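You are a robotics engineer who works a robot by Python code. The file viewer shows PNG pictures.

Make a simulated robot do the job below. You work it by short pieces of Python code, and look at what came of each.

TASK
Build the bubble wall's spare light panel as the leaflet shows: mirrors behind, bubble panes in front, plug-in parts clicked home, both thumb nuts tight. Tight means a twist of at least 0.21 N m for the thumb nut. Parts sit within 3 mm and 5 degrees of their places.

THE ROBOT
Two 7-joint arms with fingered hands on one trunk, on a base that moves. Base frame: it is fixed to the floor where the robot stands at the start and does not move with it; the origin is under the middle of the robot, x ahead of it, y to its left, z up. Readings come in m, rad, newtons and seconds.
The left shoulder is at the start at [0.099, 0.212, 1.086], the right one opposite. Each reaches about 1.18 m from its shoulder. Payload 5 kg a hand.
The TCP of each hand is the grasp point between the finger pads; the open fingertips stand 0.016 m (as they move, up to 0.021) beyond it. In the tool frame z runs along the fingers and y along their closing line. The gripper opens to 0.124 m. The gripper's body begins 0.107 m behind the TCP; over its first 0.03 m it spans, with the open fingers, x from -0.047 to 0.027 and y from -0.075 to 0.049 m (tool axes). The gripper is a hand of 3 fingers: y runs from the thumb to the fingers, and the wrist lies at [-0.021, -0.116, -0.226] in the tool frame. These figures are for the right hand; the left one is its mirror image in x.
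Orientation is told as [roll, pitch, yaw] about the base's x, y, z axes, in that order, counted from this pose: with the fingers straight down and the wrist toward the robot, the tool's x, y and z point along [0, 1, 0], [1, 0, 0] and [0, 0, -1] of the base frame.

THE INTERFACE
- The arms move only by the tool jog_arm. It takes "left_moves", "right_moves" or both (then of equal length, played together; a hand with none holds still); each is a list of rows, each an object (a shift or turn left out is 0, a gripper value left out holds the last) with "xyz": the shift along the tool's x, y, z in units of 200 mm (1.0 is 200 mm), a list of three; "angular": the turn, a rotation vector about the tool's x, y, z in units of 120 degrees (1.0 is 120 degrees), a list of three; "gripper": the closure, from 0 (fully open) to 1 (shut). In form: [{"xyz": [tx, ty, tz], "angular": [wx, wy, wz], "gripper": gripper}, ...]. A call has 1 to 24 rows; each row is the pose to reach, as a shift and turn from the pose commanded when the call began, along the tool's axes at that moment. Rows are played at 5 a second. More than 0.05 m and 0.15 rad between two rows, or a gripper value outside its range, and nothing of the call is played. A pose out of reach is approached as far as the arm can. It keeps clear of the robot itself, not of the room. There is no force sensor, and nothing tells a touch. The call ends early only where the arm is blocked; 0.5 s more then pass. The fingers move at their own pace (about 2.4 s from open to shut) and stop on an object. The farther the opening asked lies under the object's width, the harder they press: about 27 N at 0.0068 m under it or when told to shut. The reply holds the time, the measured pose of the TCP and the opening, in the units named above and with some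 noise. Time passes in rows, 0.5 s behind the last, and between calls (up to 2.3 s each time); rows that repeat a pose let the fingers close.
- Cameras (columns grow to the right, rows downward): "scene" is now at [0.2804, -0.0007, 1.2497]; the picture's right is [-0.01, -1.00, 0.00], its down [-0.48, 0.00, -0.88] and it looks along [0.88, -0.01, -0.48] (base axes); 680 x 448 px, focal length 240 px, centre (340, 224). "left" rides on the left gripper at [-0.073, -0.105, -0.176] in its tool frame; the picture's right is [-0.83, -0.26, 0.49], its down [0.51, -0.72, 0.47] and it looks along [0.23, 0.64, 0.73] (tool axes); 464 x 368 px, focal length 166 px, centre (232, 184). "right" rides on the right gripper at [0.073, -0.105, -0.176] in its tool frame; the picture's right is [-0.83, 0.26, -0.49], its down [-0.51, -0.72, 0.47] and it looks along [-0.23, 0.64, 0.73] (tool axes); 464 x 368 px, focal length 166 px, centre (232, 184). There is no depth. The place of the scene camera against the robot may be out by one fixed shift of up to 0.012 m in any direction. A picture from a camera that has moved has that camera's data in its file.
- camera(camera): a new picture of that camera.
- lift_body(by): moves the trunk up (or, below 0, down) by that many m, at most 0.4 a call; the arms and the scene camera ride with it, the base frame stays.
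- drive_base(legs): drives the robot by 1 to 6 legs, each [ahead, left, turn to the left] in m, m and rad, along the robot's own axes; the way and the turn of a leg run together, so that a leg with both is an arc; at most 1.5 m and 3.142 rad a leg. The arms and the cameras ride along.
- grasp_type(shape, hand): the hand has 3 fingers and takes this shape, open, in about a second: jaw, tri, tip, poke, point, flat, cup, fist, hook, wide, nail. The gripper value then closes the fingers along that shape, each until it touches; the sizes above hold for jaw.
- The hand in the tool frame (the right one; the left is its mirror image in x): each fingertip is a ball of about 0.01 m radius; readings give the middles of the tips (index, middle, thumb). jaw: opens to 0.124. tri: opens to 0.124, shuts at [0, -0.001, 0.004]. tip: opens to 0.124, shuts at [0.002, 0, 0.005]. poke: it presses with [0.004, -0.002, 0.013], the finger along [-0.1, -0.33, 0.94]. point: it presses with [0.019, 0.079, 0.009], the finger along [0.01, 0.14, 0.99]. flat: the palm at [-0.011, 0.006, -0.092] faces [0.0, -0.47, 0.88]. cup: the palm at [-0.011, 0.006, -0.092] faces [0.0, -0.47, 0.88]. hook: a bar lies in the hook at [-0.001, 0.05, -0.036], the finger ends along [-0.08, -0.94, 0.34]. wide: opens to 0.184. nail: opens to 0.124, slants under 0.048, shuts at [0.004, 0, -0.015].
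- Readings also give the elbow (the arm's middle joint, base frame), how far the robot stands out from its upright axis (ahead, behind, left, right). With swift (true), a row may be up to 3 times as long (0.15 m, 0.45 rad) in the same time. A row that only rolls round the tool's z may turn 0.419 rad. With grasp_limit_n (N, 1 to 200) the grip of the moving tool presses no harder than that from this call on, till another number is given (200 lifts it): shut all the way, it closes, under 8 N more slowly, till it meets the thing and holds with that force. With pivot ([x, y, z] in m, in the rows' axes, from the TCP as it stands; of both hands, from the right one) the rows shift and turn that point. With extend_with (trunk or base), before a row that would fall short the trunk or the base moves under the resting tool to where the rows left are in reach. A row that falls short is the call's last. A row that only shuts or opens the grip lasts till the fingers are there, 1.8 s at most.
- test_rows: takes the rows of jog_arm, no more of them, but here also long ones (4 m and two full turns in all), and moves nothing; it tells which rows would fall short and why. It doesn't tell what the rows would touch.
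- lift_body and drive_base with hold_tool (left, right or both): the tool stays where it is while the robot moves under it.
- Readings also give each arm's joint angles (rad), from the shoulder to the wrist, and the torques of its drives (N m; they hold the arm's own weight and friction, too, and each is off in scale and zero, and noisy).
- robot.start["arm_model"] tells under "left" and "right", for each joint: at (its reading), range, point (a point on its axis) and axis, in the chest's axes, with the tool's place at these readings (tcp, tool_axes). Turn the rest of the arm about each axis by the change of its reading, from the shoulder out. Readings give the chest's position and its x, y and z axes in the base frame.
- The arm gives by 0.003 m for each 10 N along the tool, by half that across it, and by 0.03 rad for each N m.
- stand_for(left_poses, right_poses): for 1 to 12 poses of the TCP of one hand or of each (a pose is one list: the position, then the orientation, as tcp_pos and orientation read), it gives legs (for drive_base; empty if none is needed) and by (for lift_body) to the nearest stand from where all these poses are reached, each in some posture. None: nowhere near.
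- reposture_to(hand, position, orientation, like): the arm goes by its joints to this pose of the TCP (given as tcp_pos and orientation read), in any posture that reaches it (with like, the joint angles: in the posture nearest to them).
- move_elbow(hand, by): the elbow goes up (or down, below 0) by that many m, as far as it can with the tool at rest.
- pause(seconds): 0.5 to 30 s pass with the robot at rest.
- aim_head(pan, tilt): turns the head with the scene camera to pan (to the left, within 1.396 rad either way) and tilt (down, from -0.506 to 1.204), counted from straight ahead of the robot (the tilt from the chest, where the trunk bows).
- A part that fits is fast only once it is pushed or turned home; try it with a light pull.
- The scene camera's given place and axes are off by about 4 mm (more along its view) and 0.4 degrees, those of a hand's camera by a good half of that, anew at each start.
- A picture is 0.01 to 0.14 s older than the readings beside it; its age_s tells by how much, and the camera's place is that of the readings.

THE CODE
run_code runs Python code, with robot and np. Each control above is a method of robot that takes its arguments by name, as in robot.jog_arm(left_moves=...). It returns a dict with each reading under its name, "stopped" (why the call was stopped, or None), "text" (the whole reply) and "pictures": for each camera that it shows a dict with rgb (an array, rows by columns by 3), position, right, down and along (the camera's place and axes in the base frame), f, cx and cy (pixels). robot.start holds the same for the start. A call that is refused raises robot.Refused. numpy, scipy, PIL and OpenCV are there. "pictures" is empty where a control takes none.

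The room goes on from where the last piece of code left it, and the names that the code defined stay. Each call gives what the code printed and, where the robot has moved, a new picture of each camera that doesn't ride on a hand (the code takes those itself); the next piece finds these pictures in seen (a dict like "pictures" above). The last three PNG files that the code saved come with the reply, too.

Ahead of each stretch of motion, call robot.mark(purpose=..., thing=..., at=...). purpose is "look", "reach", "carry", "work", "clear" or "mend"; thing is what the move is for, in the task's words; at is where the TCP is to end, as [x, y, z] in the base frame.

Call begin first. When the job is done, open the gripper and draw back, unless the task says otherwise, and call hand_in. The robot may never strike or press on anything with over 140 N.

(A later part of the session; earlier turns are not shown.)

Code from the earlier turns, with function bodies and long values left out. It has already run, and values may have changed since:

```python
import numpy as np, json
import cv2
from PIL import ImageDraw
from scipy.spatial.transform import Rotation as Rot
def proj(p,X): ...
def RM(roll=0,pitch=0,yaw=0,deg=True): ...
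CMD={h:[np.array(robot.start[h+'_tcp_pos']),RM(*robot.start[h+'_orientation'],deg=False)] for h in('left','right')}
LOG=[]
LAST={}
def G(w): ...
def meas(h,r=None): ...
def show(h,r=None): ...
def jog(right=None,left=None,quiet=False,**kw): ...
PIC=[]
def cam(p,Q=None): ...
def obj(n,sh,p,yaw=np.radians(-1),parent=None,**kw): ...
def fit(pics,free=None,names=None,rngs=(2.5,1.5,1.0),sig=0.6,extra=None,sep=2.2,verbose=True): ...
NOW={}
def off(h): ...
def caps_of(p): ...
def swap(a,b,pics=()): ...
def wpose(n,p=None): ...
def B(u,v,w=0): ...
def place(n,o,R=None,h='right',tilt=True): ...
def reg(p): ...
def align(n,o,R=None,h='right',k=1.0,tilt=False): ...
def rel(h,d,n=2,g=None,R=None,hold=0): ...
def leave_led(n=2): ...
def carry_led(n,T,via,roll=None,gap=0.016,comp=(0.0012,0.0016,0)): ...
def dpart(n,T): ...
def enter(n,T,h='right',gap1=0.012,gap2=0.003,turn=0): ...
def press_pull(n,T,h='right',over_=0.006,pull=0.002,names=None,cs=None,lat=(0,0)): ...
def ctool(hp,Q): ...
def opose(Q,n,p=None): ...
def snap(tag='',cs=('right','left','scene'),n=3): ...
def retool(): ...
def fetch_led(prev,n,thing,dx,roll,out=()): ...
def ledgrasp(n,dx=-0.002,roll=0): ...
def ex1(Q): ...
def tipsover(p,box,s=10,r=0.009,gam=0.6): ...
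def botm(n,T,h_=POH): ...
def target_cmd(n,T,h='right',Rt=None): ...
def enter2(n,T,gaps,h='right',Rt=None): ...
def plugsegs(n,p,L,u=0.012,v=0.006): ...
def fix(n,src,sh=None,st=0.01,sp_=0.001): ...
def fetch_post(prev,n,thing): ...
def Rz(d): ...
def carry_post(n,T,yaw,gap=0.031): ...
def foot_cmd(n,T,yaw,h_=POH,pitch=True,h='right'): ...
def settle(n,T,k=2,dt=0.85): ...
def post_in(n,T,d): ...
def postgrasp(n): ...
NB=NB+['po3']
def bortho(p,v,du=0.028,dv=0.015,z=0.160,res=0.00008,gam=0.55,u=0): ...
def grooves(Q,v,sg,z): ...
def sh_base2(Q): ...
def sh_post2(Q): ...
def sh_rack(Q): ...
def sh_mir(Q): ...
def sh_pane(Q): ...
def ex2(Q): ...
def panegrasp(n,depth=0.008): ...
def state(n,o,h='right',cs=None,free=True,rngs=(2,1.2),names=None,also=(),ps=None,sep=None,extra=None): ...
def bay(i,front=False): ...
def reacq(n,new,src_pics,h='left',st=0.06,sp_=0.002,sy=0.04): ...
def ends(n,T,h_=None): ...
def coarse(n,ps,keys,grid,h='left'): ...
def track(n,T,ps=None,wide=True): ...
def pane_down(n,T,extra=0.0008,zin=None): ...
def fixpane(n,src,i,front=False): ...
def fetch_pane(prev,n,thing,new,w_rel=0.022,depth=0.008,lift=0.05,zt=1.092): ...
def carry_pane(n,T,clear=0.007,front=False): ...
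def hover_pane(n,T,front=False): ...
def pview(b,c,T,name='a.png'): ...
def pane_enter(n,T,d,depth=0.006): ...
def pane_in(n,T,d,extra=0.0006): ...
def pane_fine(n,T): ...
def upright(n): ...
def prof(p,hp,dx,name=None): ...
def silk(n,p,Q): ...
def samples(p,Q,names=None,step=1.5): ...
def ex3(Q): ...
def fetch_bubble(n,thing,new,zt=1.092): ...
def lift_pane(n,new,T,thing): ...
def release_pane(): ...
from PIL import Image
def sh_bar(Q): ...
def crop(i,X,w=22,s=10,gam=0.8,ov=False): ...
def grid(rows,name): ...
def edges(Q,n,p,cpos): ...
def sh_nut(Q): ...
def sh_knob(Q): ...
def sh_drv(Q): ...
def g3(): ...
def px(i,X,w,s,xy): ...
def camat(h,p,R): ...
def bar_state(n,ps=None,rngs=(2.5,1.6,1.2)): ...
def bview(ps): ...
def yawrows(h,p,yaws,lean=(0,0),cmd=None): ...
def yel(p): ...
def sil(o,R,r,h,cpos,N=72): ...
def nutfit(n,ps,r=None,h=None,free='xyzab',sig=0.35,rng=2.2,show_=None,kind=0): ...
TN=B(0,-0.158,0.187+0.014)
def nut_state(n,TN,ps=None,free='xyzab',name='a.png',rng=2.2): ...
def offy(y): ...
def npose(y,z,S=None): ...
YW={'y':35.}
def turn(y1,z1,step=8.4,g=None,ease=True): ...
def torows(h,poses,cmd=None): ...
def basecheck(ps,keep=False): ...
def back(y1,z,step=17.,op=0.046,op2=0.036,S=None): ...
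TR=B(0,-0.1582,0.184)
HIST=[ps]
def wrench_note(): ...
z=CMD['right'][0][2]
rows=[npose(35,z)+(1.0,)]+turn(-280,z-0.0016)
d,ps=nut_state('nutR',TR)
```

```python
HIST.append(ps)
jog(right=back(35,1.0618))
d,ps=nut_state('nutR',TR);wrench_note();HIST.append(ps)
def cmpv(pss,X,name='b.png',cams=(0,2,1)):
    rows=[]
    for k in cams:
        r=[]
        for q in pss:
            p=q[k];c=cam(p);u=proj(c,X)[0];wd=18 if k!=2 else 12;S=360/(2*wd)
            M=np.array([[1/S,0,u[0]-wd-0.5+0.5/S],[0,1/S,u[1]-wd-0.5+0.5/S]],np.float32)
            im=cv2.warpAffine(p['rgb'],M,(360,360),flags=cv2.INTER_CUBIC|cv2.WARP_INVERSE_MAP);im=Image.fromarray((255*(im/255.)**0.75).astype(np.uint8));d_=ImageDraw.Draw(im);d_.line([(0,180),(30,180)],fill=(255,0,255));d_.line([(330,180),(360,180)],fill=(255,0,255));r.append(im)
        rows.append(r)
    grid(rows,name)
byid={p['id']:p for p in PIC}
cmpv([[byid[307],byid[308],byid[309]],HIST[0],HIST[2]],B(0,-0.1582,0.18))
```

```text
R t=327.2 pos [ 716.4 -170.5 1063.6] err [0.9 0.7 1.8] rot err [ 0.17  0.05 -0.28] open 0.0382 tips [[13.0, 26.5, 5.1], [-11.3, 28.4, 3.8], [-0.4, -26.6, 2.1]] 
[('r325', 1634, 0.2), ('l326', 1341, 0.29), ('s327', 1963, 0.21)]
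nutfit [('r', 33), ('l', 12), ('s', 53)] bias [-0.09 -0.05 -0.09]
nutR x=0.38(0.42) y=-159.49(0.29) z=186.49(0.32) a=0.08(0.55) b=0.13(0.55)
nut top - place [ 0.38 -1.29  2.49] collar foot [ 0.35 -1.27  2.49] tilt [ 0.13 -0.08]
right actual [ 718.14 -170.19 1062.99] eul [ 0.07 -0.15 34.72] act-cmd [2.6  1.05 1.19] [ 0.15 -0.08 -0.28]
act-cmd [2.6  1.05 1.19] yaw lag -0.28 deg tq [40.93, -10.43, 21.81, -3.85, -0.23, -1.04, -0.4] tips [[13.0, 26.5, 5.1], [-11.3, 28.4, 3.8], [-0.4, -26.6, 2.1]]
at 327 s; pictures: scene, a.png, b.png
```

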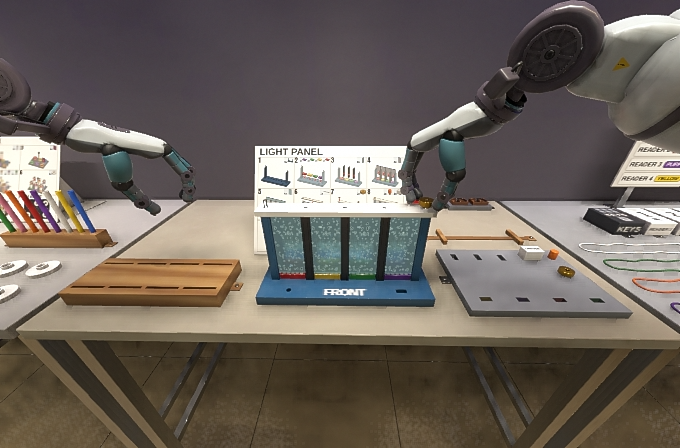

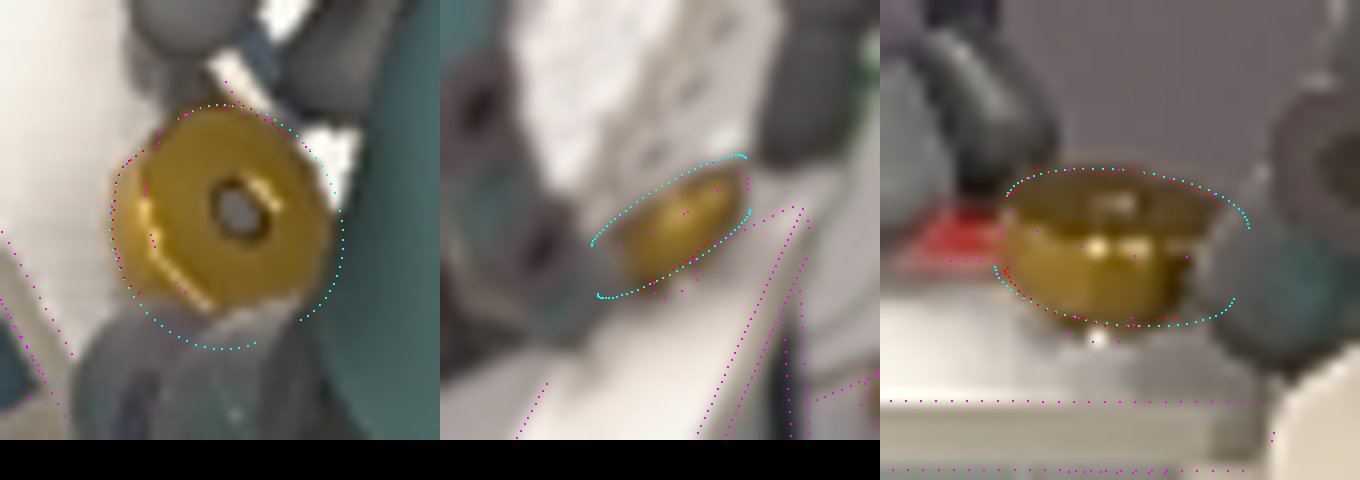

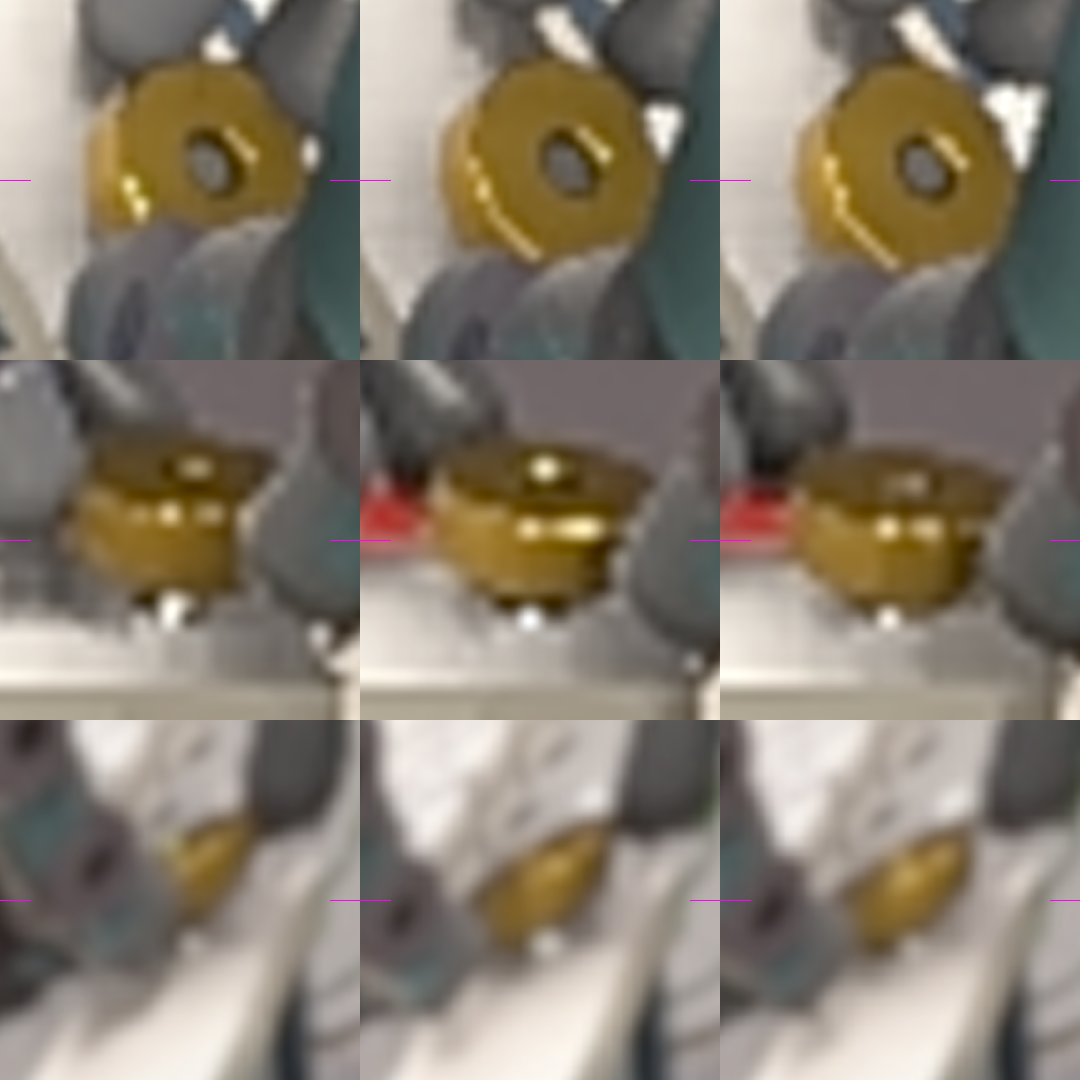

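```python
z=CMD['right'][0][2]
def half(y1,dz,first=False,n='nutR',TR_=None,**kw):
    z=CMD['right'][0][2]
    rows=([npose(YW['y'],z)+(1.0,)] if first else [])+turn(y1,z+dz)
    jog(right=rows,quiet=True,**kw);ps=snap(n,('right','left','scene'))
    fit(ps,free=['pic%d'%p['id'] for p in ps],names=['bar','tray','rack','b1','b2','b3','b4']+NB,rngs=(2,1.2),sep=1.3,verbose=False);retool()
    print('yaw',y1,'t',LAST['r']['time'],'z %.2f'%(NOW['tool']['right'][0][2]*1000),'open',LAST['r']['right_opening'],'reading yaw err %.2f'%np.degrees(Rot.from_matrix(meas('right')[1]@CMD['right'][1].T).as_rotvec()[2]));wrench_note();return ps
print([(r['time'],r['right_joint torques'],r['right_orientation']) for r,_ in LOG[-3:]])
ps1=half(-140,-0.0009,first=True)
ps2=half(-280,-0.0006)
cmpv([[byid[316],byid[317],byid[318]],HIST[1],ps2],B(0,-0.1582,0.18))
```

```text
[(318.6, [50.97, -10.45, 18.08, -8.23, 1.72, 0.39, -0.78], [0.01, 0.002, -2.649]), (322.2, [44.74, -13.04, 22.29, -5.35, 0.07, -1.24, -0.66], [0.004, 0.002, 1.401]), (327.2, [40.93, -10.43, 21.81, -3.85, -0.23, -1.04, -0.4], [0.003, -0.001, 0.606])]
yaw -140 t 332.8 z 1061.64 open 0.0222 reading yaw err -0.20
act-cmd [ 1.5  -2.83  0.74] yaw lag -0.27 deg tq [51.81, -9.03, 17.12, -7.8, 1.15, 0.57, -0.85] tips [[12.8, 15.0, 4.7], [-12.5, 19.7, 5.6], [0.2, -22.2, 2.8]]
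yaw -280 t 336.8 z 1061.29 open 0.0216 reading yaw err -0.19
act-cmd [-0.59  1.41  0.99] yaw lag -0.20 deg tq [44.45, -13.6, 21.92, -5.92, 0.24, -1.81, -0.71] tips [[12.6, 13.8, 4.8], [-11.7, 20.0, 4.4], [-0.1, -22.7, 3.1]]
at 337 s; pictures: scene, b.png
```

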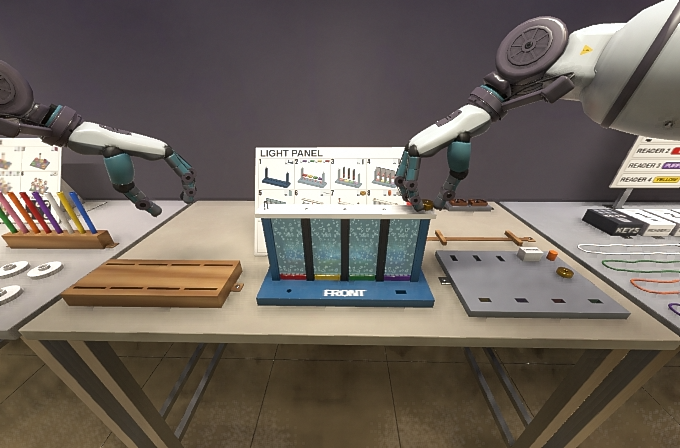

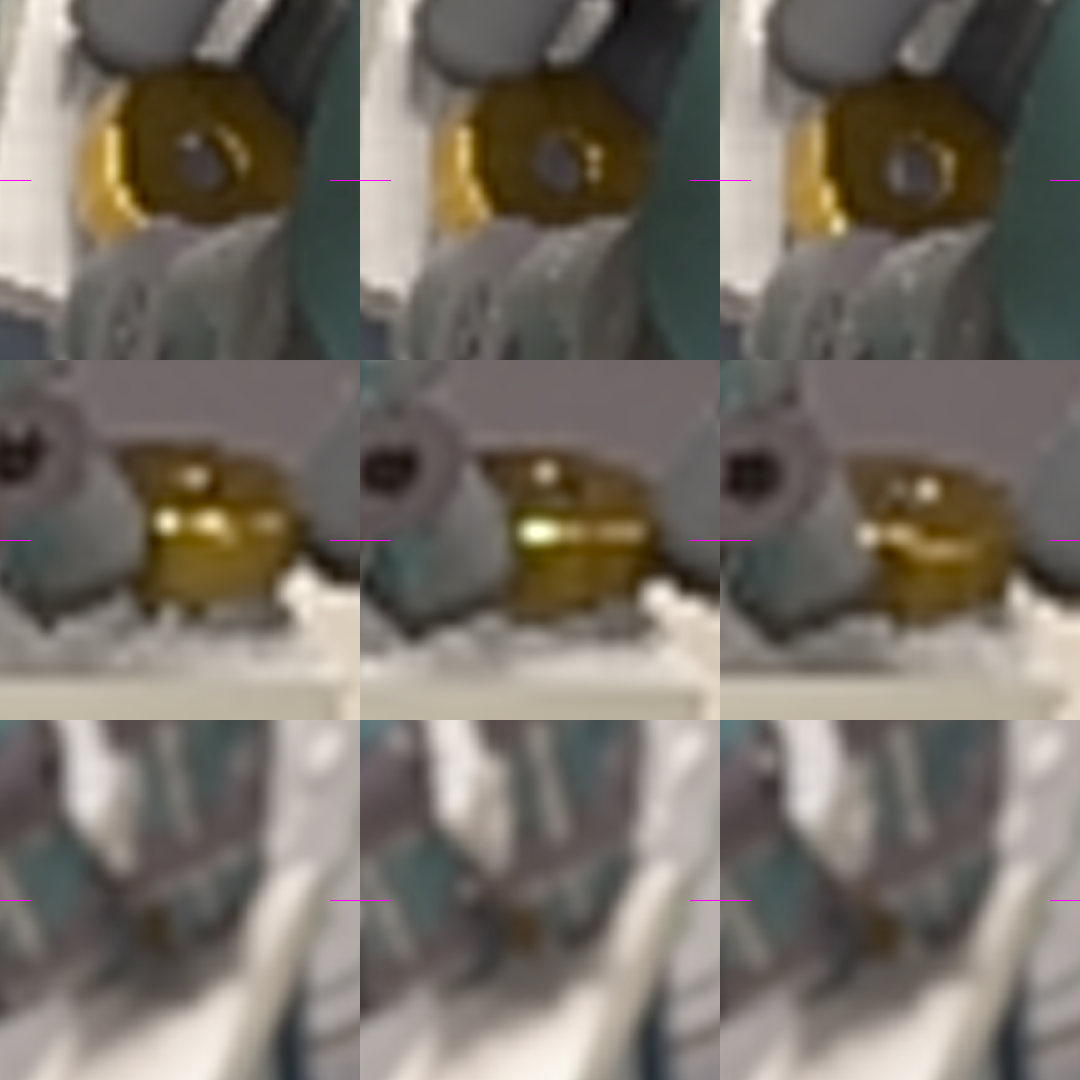

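```python
HIST.append(ps2)
jog(right=back(35,1.0607),quiet=True)
d,ps=nut_state('nutR',TR);wrench_note();HIST.append(ps)
cmpv([HIST[0],HIST[2],HIST[4]],B(0,-0.1582,0.18))
ps1=half(-140,-0.0005,first=True)
```

```text
[('r334', 1645, 0.19), ('l335', 1366, 0.27), ('s336', 1955, 0.22)]
nutfit [('r', 34), ('l', 14), ('s', 53)] bias [-0.1 -0.1 -0.1]
nutR x=0.15(0.40) y=-159.62(0.28) z=185.52(0.31) a=0.16(0.55) b=0.21(0.55)
nut top - place [ 0.15 -1.42  1.52] collar foot [ 0.1  -1.38  1.52] tilt [ 0.2  -0.16]
right actual [ 717.57 -170.84 1061.  ] eul [-0.2  -0.52 34.87] act-cmd [2.03 0.41 0.3 ] [ 0.14 -0.54 -0.13]
act-cmd [2.03 0.41 0.3 ] yaw lag -0.13 deg tq [40.42, -9.65, 21.86, -4.11, -0.16, -1.0, -0.52] tips [[12.0, 27.7, 4.6], [-11.8, 27.0, 4.0], [-0.3, -25.8, 2.6]]
yaw -140 t 348.4 z 1060.67 open 0.0208 reading yaw err -0.37
act-cmd [ 0.69 -0.09  0.47] yaw lag -0.43 deg tq [49.97, -8.21, 17.32, -7.86, 1.29, 0.76, -0.74] tips [[13.2, 17.0, 5.4], [-12.4, 20.4, 4.9], [-0.2, -22.3, 3.6]]
at 348 s; pictures: scene, a.png, b.png
```

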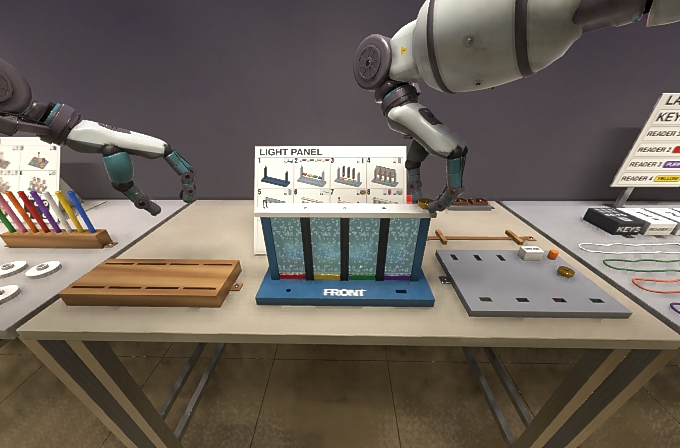

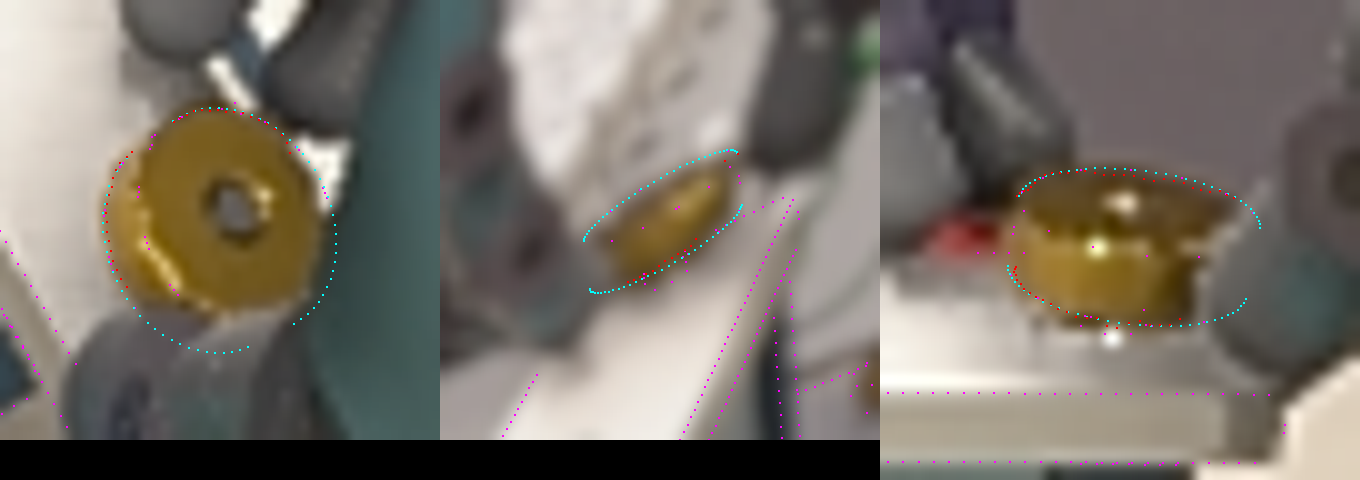

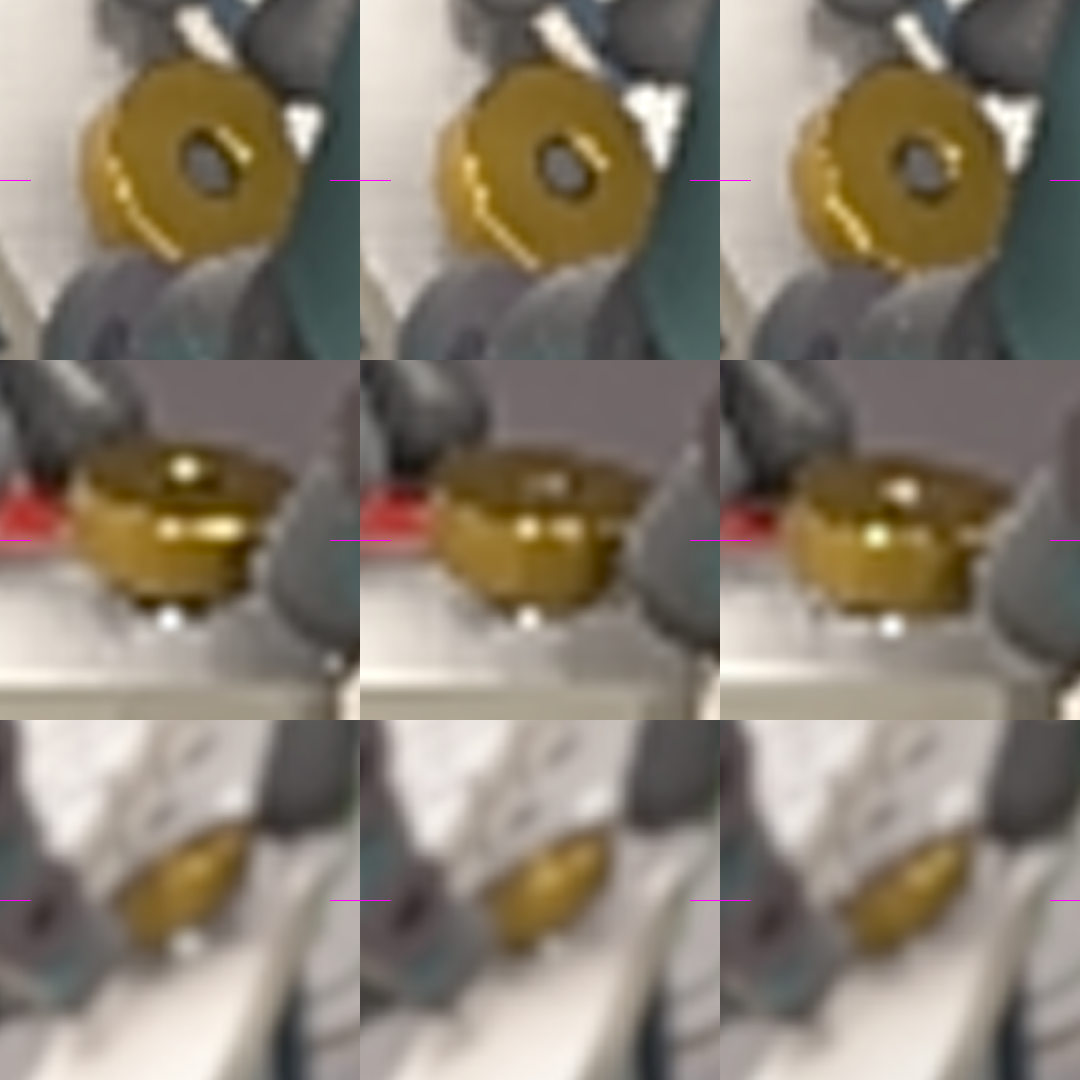

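```python
ps2=half(-280,-0.0002)
cmpv([HIST[1],HIST[3],ps2],B(0,-0.1582,0.18))
```

```text
yaw -280 t 352.3 z 1060.23 open 0.0205 reading yaw err -0.13
act-cmd [-0.21  1.2   0.23] yaw lag -0.10 deg tq [45.73, -15.34, 23.15, -5.39, 0.56, -1.6, -0.65] tips [[11.9, 16.4, 4.9], [-12.6, 19.6, 3.6], [0.2, -22.8, 3.0]]
at 352 s; pictures: scene, b.png
```

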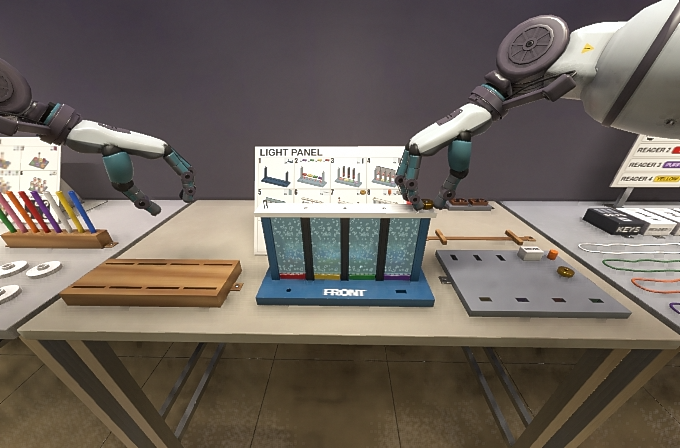

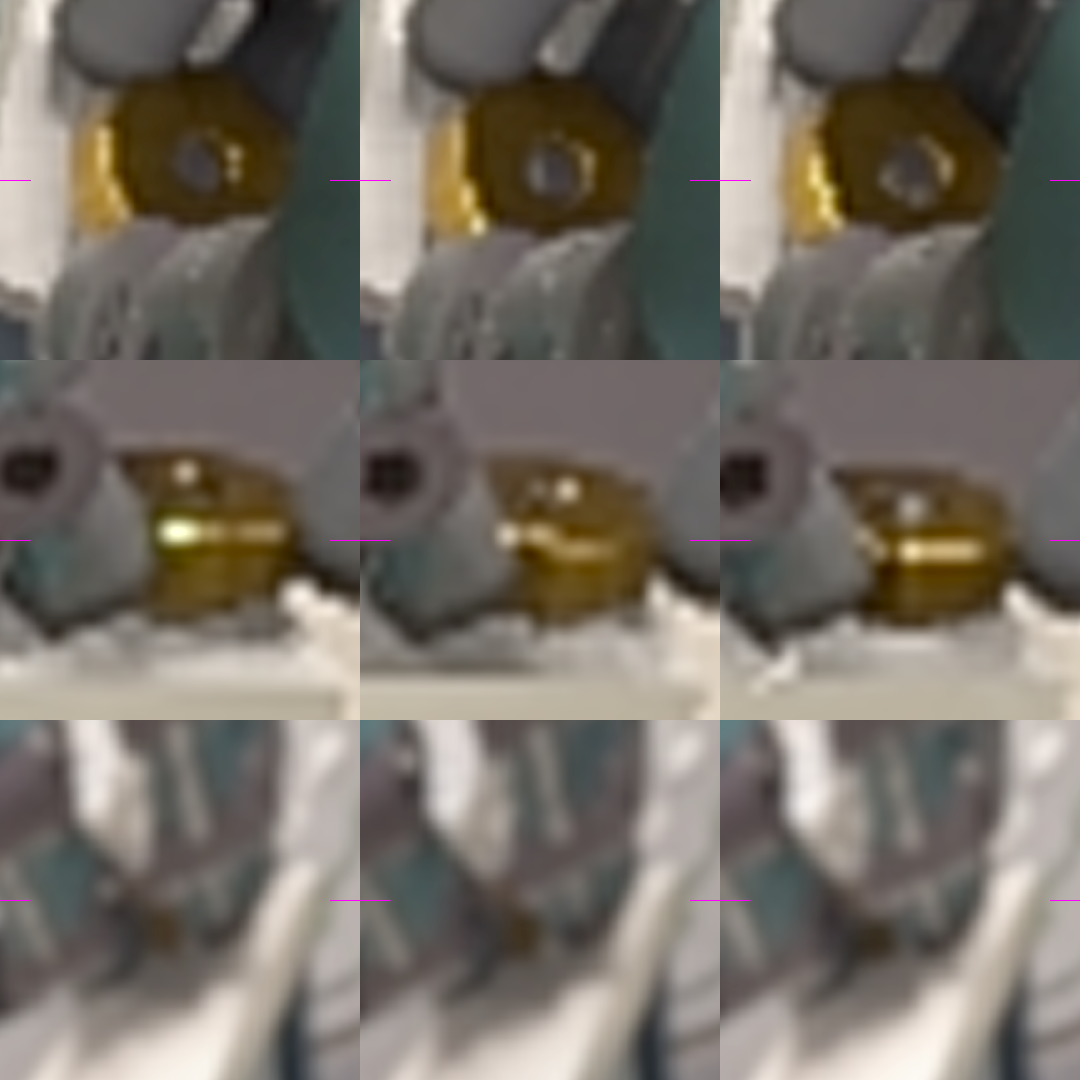

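```python
HIST.append(ps2)
jog(right=back(35,1.0600),quiet=True)
d,ps=nut_state('nutR',TR);wrench_note();HIST.append(ps)
cmpv([HIST[2],HIST[4],HIST[6]],B(0,-0.1582,0.18))
ps1=half(-45,-0.0002,first=True)
```

```text
[('r343', 1643, 0.2), ('l344', 1350, 0.26), ('s345', 1957, 0.2)]
nutfit [('r', 38), ('l', 10), ('s', 54)] bias [-0.17 -0.09 -0.06]
nutR x=0.17(0.42) y=-159.67(0.28) z=184.74(0.35) a=0.14(0.55) b=0.14(0.55)
nut top - place [ 0.17 -1.47  0.74] collar foot [ 0.14 -1.44  0.74] tilt [ 0.14 -0.14]
right actual [ 718.65 -170.79 1059.45] eul [-0.14 -0.46 35.06] act-cmd [ 3.11  0.46 -0.55] [ 0.15 -0.45  0.06]
act-cmd [ 3.11  0.46 -0.55] yaw lag 0.06 deg tq [40.03, -10.82, 21.16, -4.0, -0.01, -0.96, -0.53] tips [[11.9, 27.5, 5.3], [-12.7, 27.8, 4.8], [0.3, -29.7, 2.9]]
yaw -45 t 361.7 z 1059.85 open 0.0217 reading yaw err 0.02
act-cmd [ 0.08 -0.06  0.05] yaw lag -0.02 deg tq [44.75, -9.4, 19.3, -3.67, -0.38, 0.37, -0.65] tips [[11.6, 17.7, 4.6], [-12.8, 19.9, 5.7], [-0.6, -21.7, 3.8]]
at 362 s; pictures: scene, a.png, b.png
```

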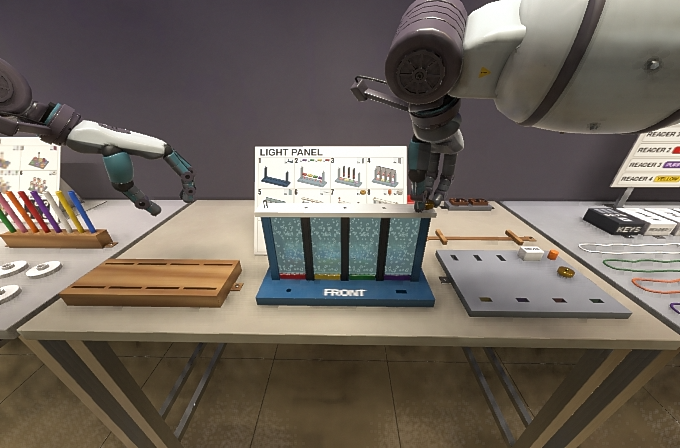

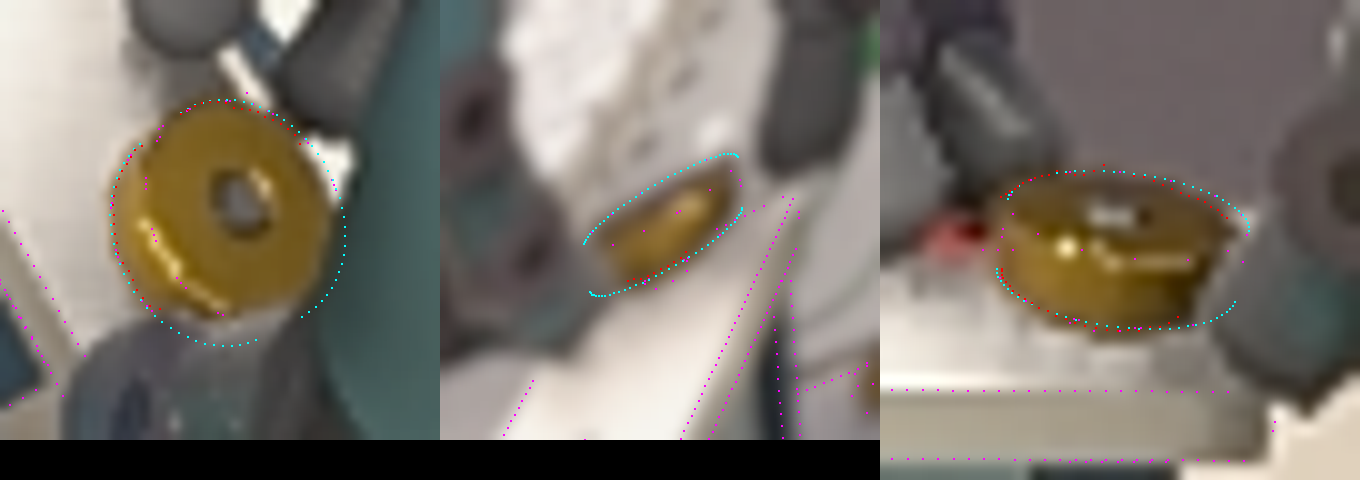

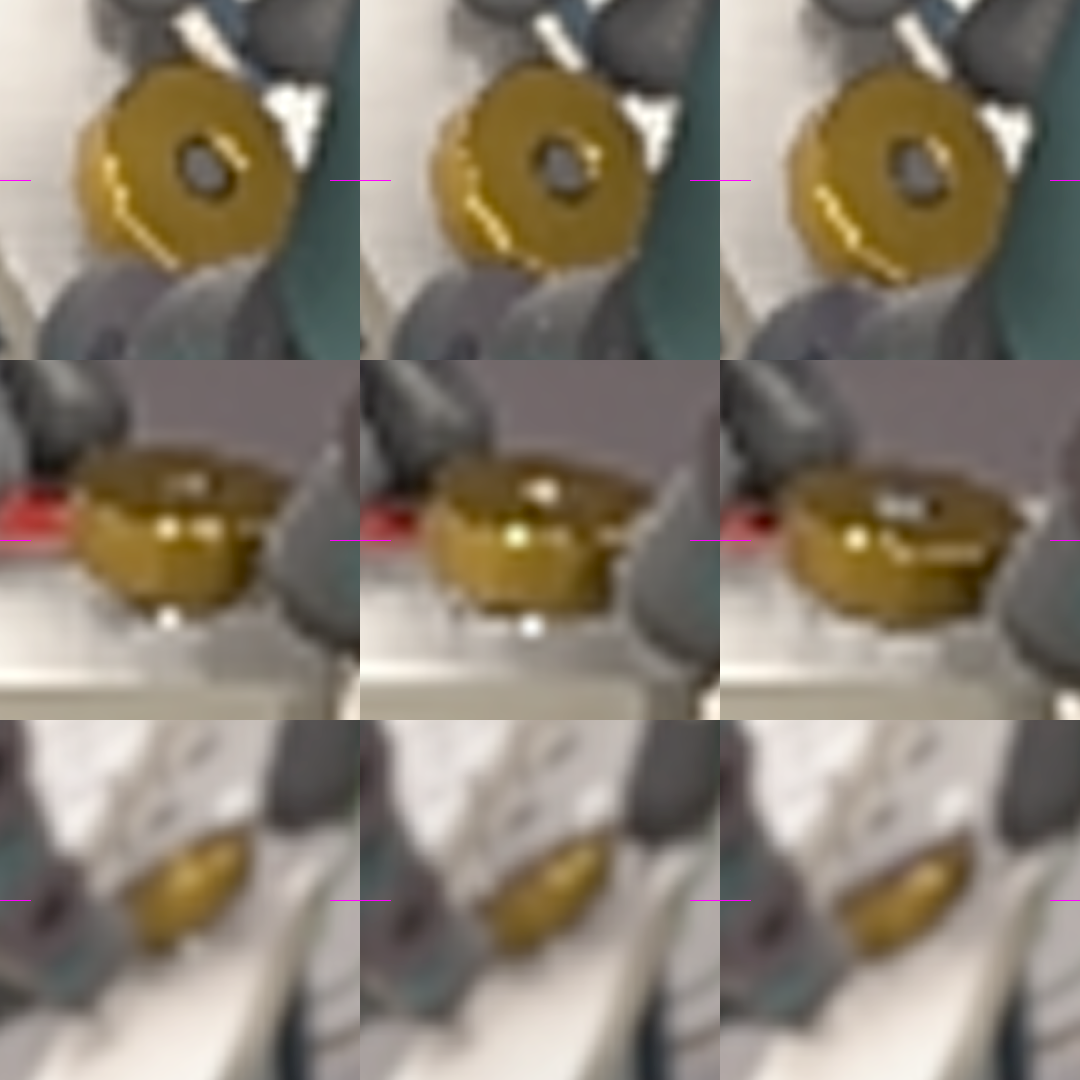

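```python
ps1=half(-140,-0.0002)
```

```text
yaw -140 t 364.8 z 1058.96 open 0.0217 reading yaw err 0.03
act-cmd [ 2.43 -0.51 -0.64] yaw lag -0.06 deg tq [51.38, -7.15, 18.0, -8.12, 1.15, 0.34, -0.66] tips [[11.1, 17.2, 4.7], [-12.0, 19.8, 4.0], [-0.2, -21.7, 3.0]]
at 365 s; pictures: scene
```

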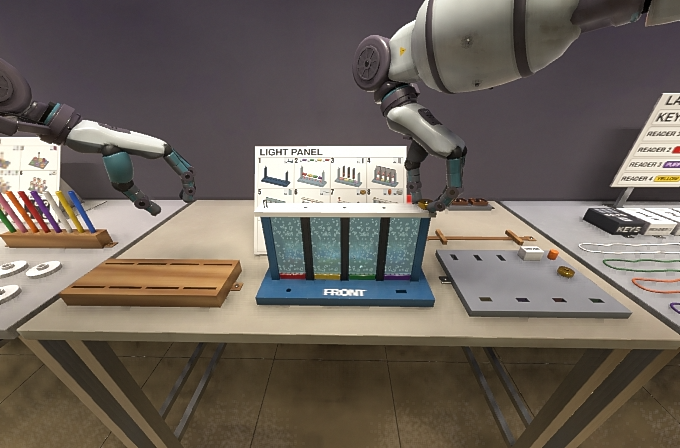

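```python
ps2=half(-280,0.0)
cmpv([HIST[3],HIST[5],ps2],B(0,-0.1582,0.18))
```

```text
yaw -280 t 368.9 z 1059.98 open 0.0199 reading yaw err 0.21
act-cmd [1.28 1.61 0.38] yaw lag 0.16 deg tq [43.69, -15.28, 21.79, -3.84, 1.28, -1.58, -0.27] tips [[11.9, 16.5, 4.1], [-12.0, 18.8, 5.0], [-3.2, -22.9, 3.6]]
at 369 s; pictures: scene, b.png
```

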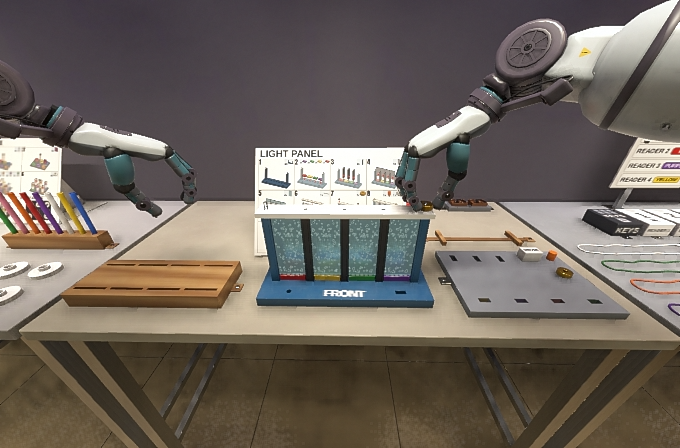

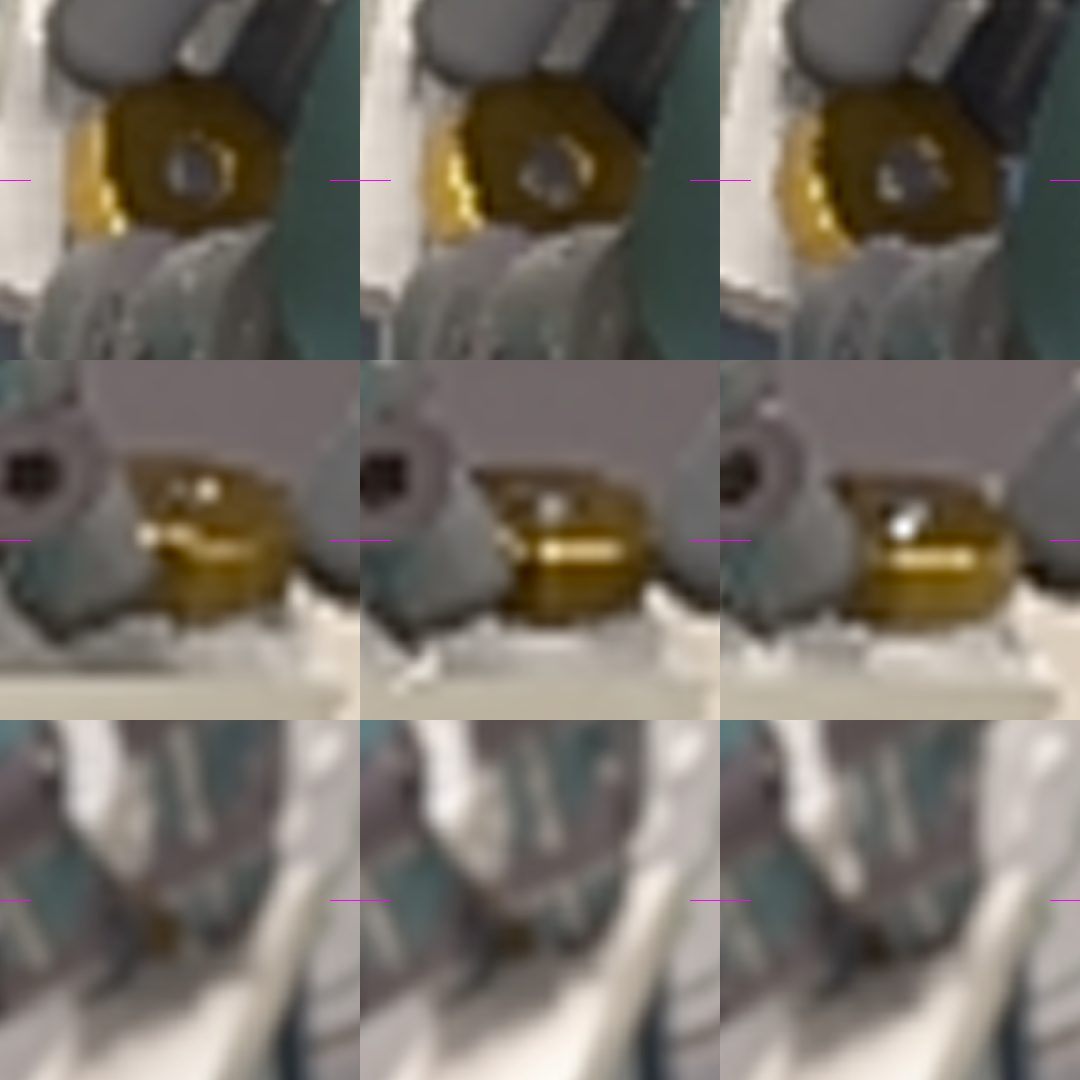

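```python
HIST.append(ps2)
z=CMD['right'][0][2]
jog(right=[npose(-280,z)+(1.0,)]+turn(-298,z,step=5),quiet=True,grasp_limit_n=24)
ps3=snap('nutR',('right','left','scene'));fit(ps3,free=['pic%d'%p['id'] for p in ps3],names=['bar','tray','rack','b1','b2','b3','b4']+NB,rngs=(2,1.2),sep=1.3,verbose=False);retool();wrench_note();show('right');print(LAST['r']['right_joint angles'])
cmpv([HIST[5],HIST[7],ps3],B(0,-0.1582,0.18))
```

```text
act-cmd [1.79 0.57 0.56] yaw lag 0.41 deg tq [43.7, -16.53, 23.21, -4.59, 0.86, -1.68, -0.21] tips [[12.4, 15.7, 4.3], [-13.1, 18.1, 4.1], [-4.3, -22.4, 2.9]]
R t=370.6 pos [ 718.9 -173.5 1060.2] err [ 1.6 -1.5  0.6] rot err [ 0.26 -0.01  0.4 ] open 0.0184 tips [[12.4, 15.7, 4.3], [-13.1, 18.1, 4.1], [-4.3, -22.4, 2.9]] 
[2.728, 0.967, -1.831, 1.819, -1.061, 1.047, 2.843]
at 371 s; pictures: scene, b.png
```

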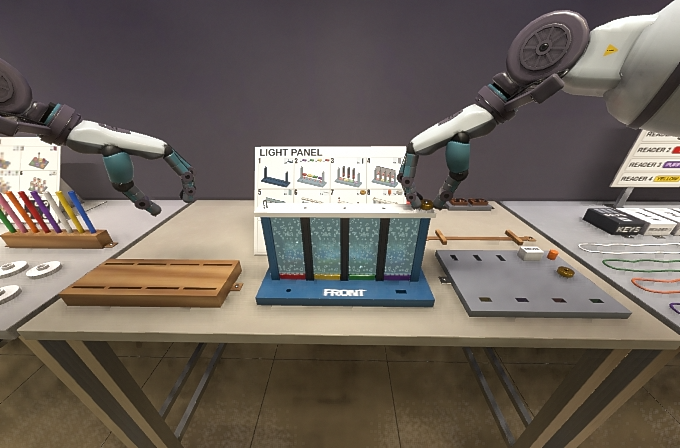

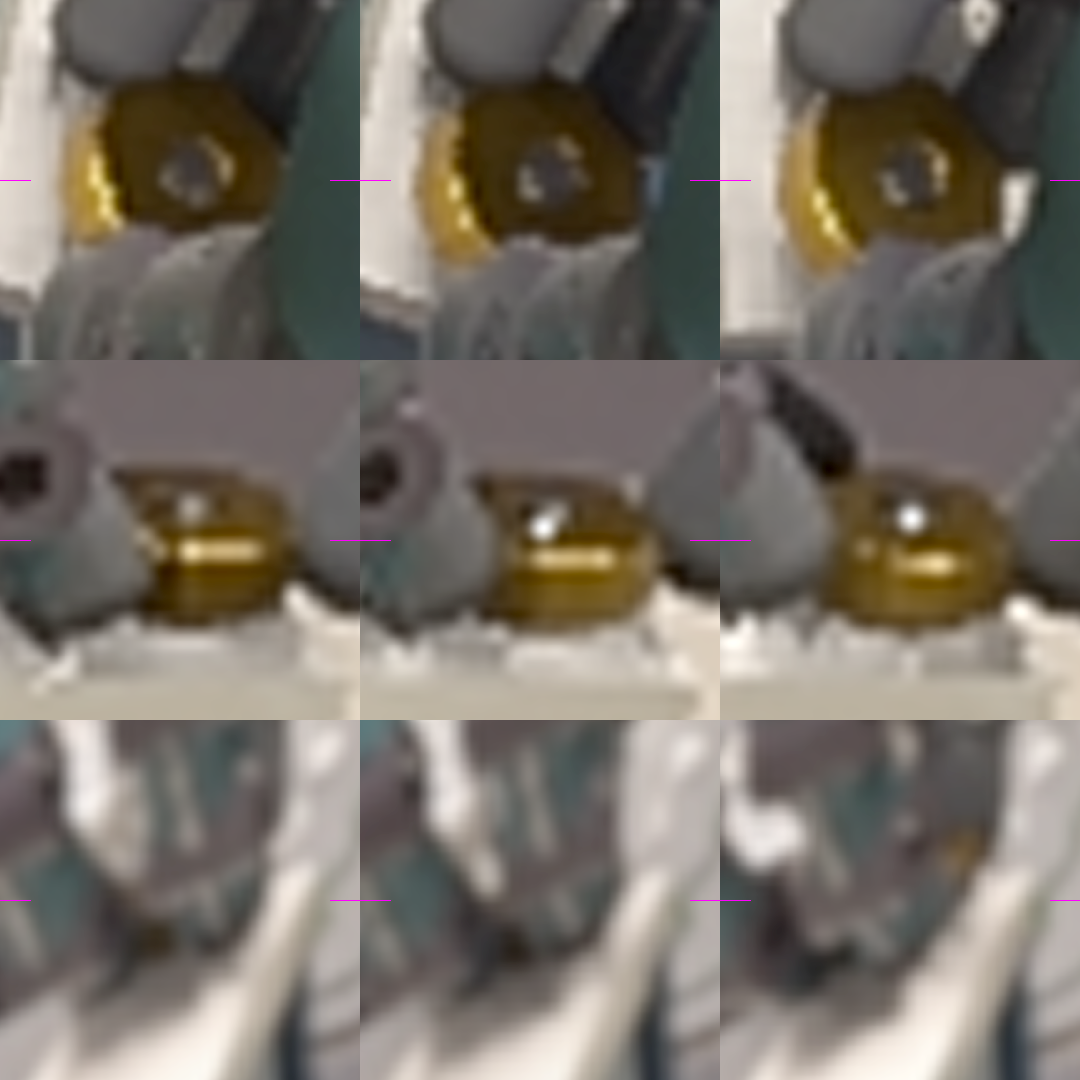

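```python
def jac(h,r):
    m=robot.start['arm_model'][h];q=np.array(r[h+'_joint angles'])-np.array(m['at']);P=np.array(m['point']);A=np.array(m['axis']);tcp=np.array(m['tcp'])
    P=P.copy();A=A/np.linalg.norm(A,axis=1)[:,None]
    for i in range(7):
        R=Rot.from_rotvec(A[i]*q[i]).as_matrix();P[i+1:]=(P[i+1:]-P[i])@R.T+P[i];A[i+1:]=A[i+1:]@R.T;tcp=R@(tcp-P[i])+P[i]
    C=np.array(r['chest axes']).T;A=A@C.T;D=(tcp-P)@C.T
    return np.c_[np.cross(A,D),A],C@tcp+np.array(r['chest position'])
def wrench(r1,r0,h='right'):
    "force and moment that the hand puts on the part: r1 loaded, r0 free"
    J,_=jac(h,r1);dt=np.array(r1[h+'_joint torques'])-np.array(r0[h+'_joint torques']);s=np.array([1.2,1.2,1.0,0.8,0.15,0.15,0.06])
    pr=np.array([15,15,15,0.08,0.08,2]);Hs=(J/s[:,None]).T@(J/s[:,None])+np.diag(1/pr**2);w=np.linalg.solve(Hs,(J/s[:,None]).T@(dt/s))
    return w.round(2),np.sqrt(np.diag(np.linalg.inv(Hs))).round(2)
rl=LAST['r'];lagl=np.degrees(Rot.from_matrix(off('right')[1]).as_rotvec()[2])
p0,R0_=CMD['right']
robot.mark(purpose='clear',thing='thumb nut',at=(p0+[0,0,0.04]).tolist())
jog(right=[(p0,R0_,G(0.036))])
ps4=snap('nutR',('right','left','scene'));fit(ps4,free=['pic%d'%p['id'] for p in ps4],names=['bar','tray','rack','b1','b2','b3','b4']+NB,rngs=(2,1.2),sep=1.3,verbose=False);retool();wrench_note()
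print(jac('right',rl)[1],wrench(rl,LAST['r']))
print('spring-back %.2f deg'%(lagl-np.degrees(Rot.from_matrix(off('right')[1]).as_rotvec()[2])))
for r,c_ in LOG:
    if r['time']>298 and abs(r['right_orientation'][2]-1.4)<0.35: print(r['time'],r['right_orientation'],wrench(r,LAST['r'])[0])
d,_=nut_state('nutR',TR,ps4);basecheck(ps4)
```

```text
R t=372.0 pos [ 718.9 -171.3 1059.8] err [1.6 0.7 0.2] rot err [ 0.12 -0.13 -0.01] open 0.0364 tips [[12.1, 26.9, 5.2], [-12.3, 27.7, 4.6], [-0.5, -29.0, 2.9]] 
act-cmd [1.8  0.9  0.82] yaw lag -0.03 deg tq [41.61, -14.6, 21.32, -4.86, 0.51, -0.98, -0.54] tips [[12.1, 26.9, 5.2], [-12.3, 27.7, 4.6], [-0.5, -29.0, 2.9]]
[ 0.7187 -0.1725  1.06  ] (array([ 0.23,  2.41,  2.44, -0.02, -0.01, -0.28]), array([0.72, 0.9 , 1.3 , 0.08, 0.08, 0.09]))
spring-back 0.44 deg
307.9 [0.007, 0.0, 1.395] [-0.89  3.7  -2.34  0.02 -0.    0.07]
322.2 [0.004, 0.002, 1.401] [ 1.72 -1.93  2.9  -0.01 -0.02  0.04]
336.8 [0.006, 0.003, 1.393] [ 3.13  0.09  2.78  0.01 -0.01  0.1 ]
352.3 [0.008, -0.003, 1.394] [ 1.66  0.23  4.21 -0.02 -0.01  0.13]
368.9 [0.002, 0.001, 1.4] [-0.73  3.09  1.84  0.01 -0.   -0.19]
370.6 [0.002, -0.004, 1.089] [ 0.23  2.41  2.44 -0.02 -0.01 -0.28]
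372.0 [-0.001, -0.003, 1.082] [-0.  0.  0. -0.  0.  0.]
[('r358', 915, 0.29), ('l359', 1337, 0.32), ('s360', 1959, 0.22)]
nutfit [('r', 40), ('l', 8), ('s', 51)] bias [-0.09 -0.01 -0.13]
nutR x=0.21(0.32) y=-159.74(0.28) z=183.92(0.27) a=0.05(0.55) b=0.11(0.55)
nut top - place [ 0.21 -1.54 -0.08] collar foot [ 0.19 -1.53 -0.08] tilt [ 0.11 -0.05]
right actual [ 719.67 -170.59 1059.98] eul [-0.16 -0.32 61.96] act-cmd [2.37 1.43 0.38] [ 0.21 -0.29 -0.04]
base moved {'x': np.float64(-0.5), 'y': np.float64(-0.04), 'z': np.float64(0.09), 'a': np.float64(0.0), 'b': np.float64(0.27), 'c': np.float64(0.01)} studs [ 718.69 -171.14 1062.38] [ 725.03  145.19 1062.39]
at 372 s; pictures: scene, a.png
```

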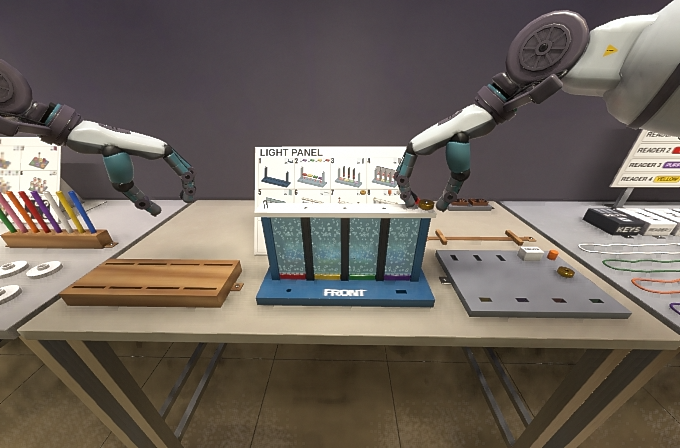

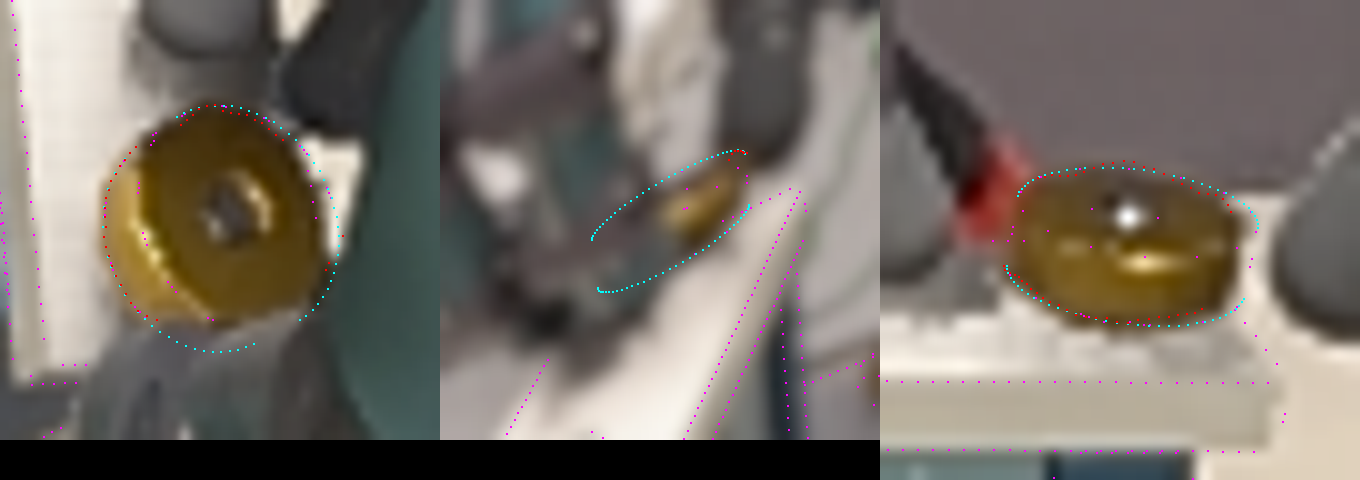

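```python
r_free=LAST['r'];z=CMD['right'][0][2]
robot.mark(purpose='work',thing='thumb nut',at=[0.7186,-0.1716,1.060])
rows=turn(-256,z,g=G(0.036))+[npose(-256,z)+(1.0,)]+turn(-298,z,step=6.5,g=1.0)
jog(right=rows,quiet=True,grasp_limit_n=200)
def look():
    ps=snap('nut',('right','left','scene'));fit(ps,free=['pic%d'%p['id'] for p in ps],names=['bar','tray','rack','b1','b2','b3','b4']+NB,rngs=(2,1.2),sep=1.3,verbose=False);retool();wrench_note();return ps
ps5=look();show('right');print(wrench(LAST['r'],r_free)[0]);r_load=LAST['r'];lagl=np.degrees(Rot.from_matrix(off('right')[1]).as_rotvec()[2])
cmpv([ps3,ps5],B(0,-0.1582,0.18));basecheck(ps5)
```

```text
act-cmd [ 2.48  1.09 -0.41] yaw lag 0.41 deg tq [41.39, -16.09, 22.32, -4.57, 0.91, -1.24, -0.2] tips [[13.5, 15.7, 4.3], [-13.1, 17.8, 3.9], [-7.5, -22.0, 1.7]]
R t=376.5 pos [ 720.6 -172.7 1059.5] err [ 3.3 -0.7 -0.1] rot err [ 0.26 -0.01  0.45] open 0.0189 tips [[13.5, 15.7, 4.3], [-13.1, 17.8, 3.9], [-7.5, -22.0, 1.7]] 
[-0.69  1.97  0.36 -0.01  0.   -0.31]
base moved {'x': np.float64(-0.4), 'y': np.float64(-0.01), 'z': np.float64(0.08), 'a': np.float64(-0.06), 'b': np.float64(0.25), 'c': np.float64(-0.01)} studs [ 718.66 -170.92 1062.54] [ 725.14  145.41 1062.21]
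at 376 s; pictures: scene, b.png
```

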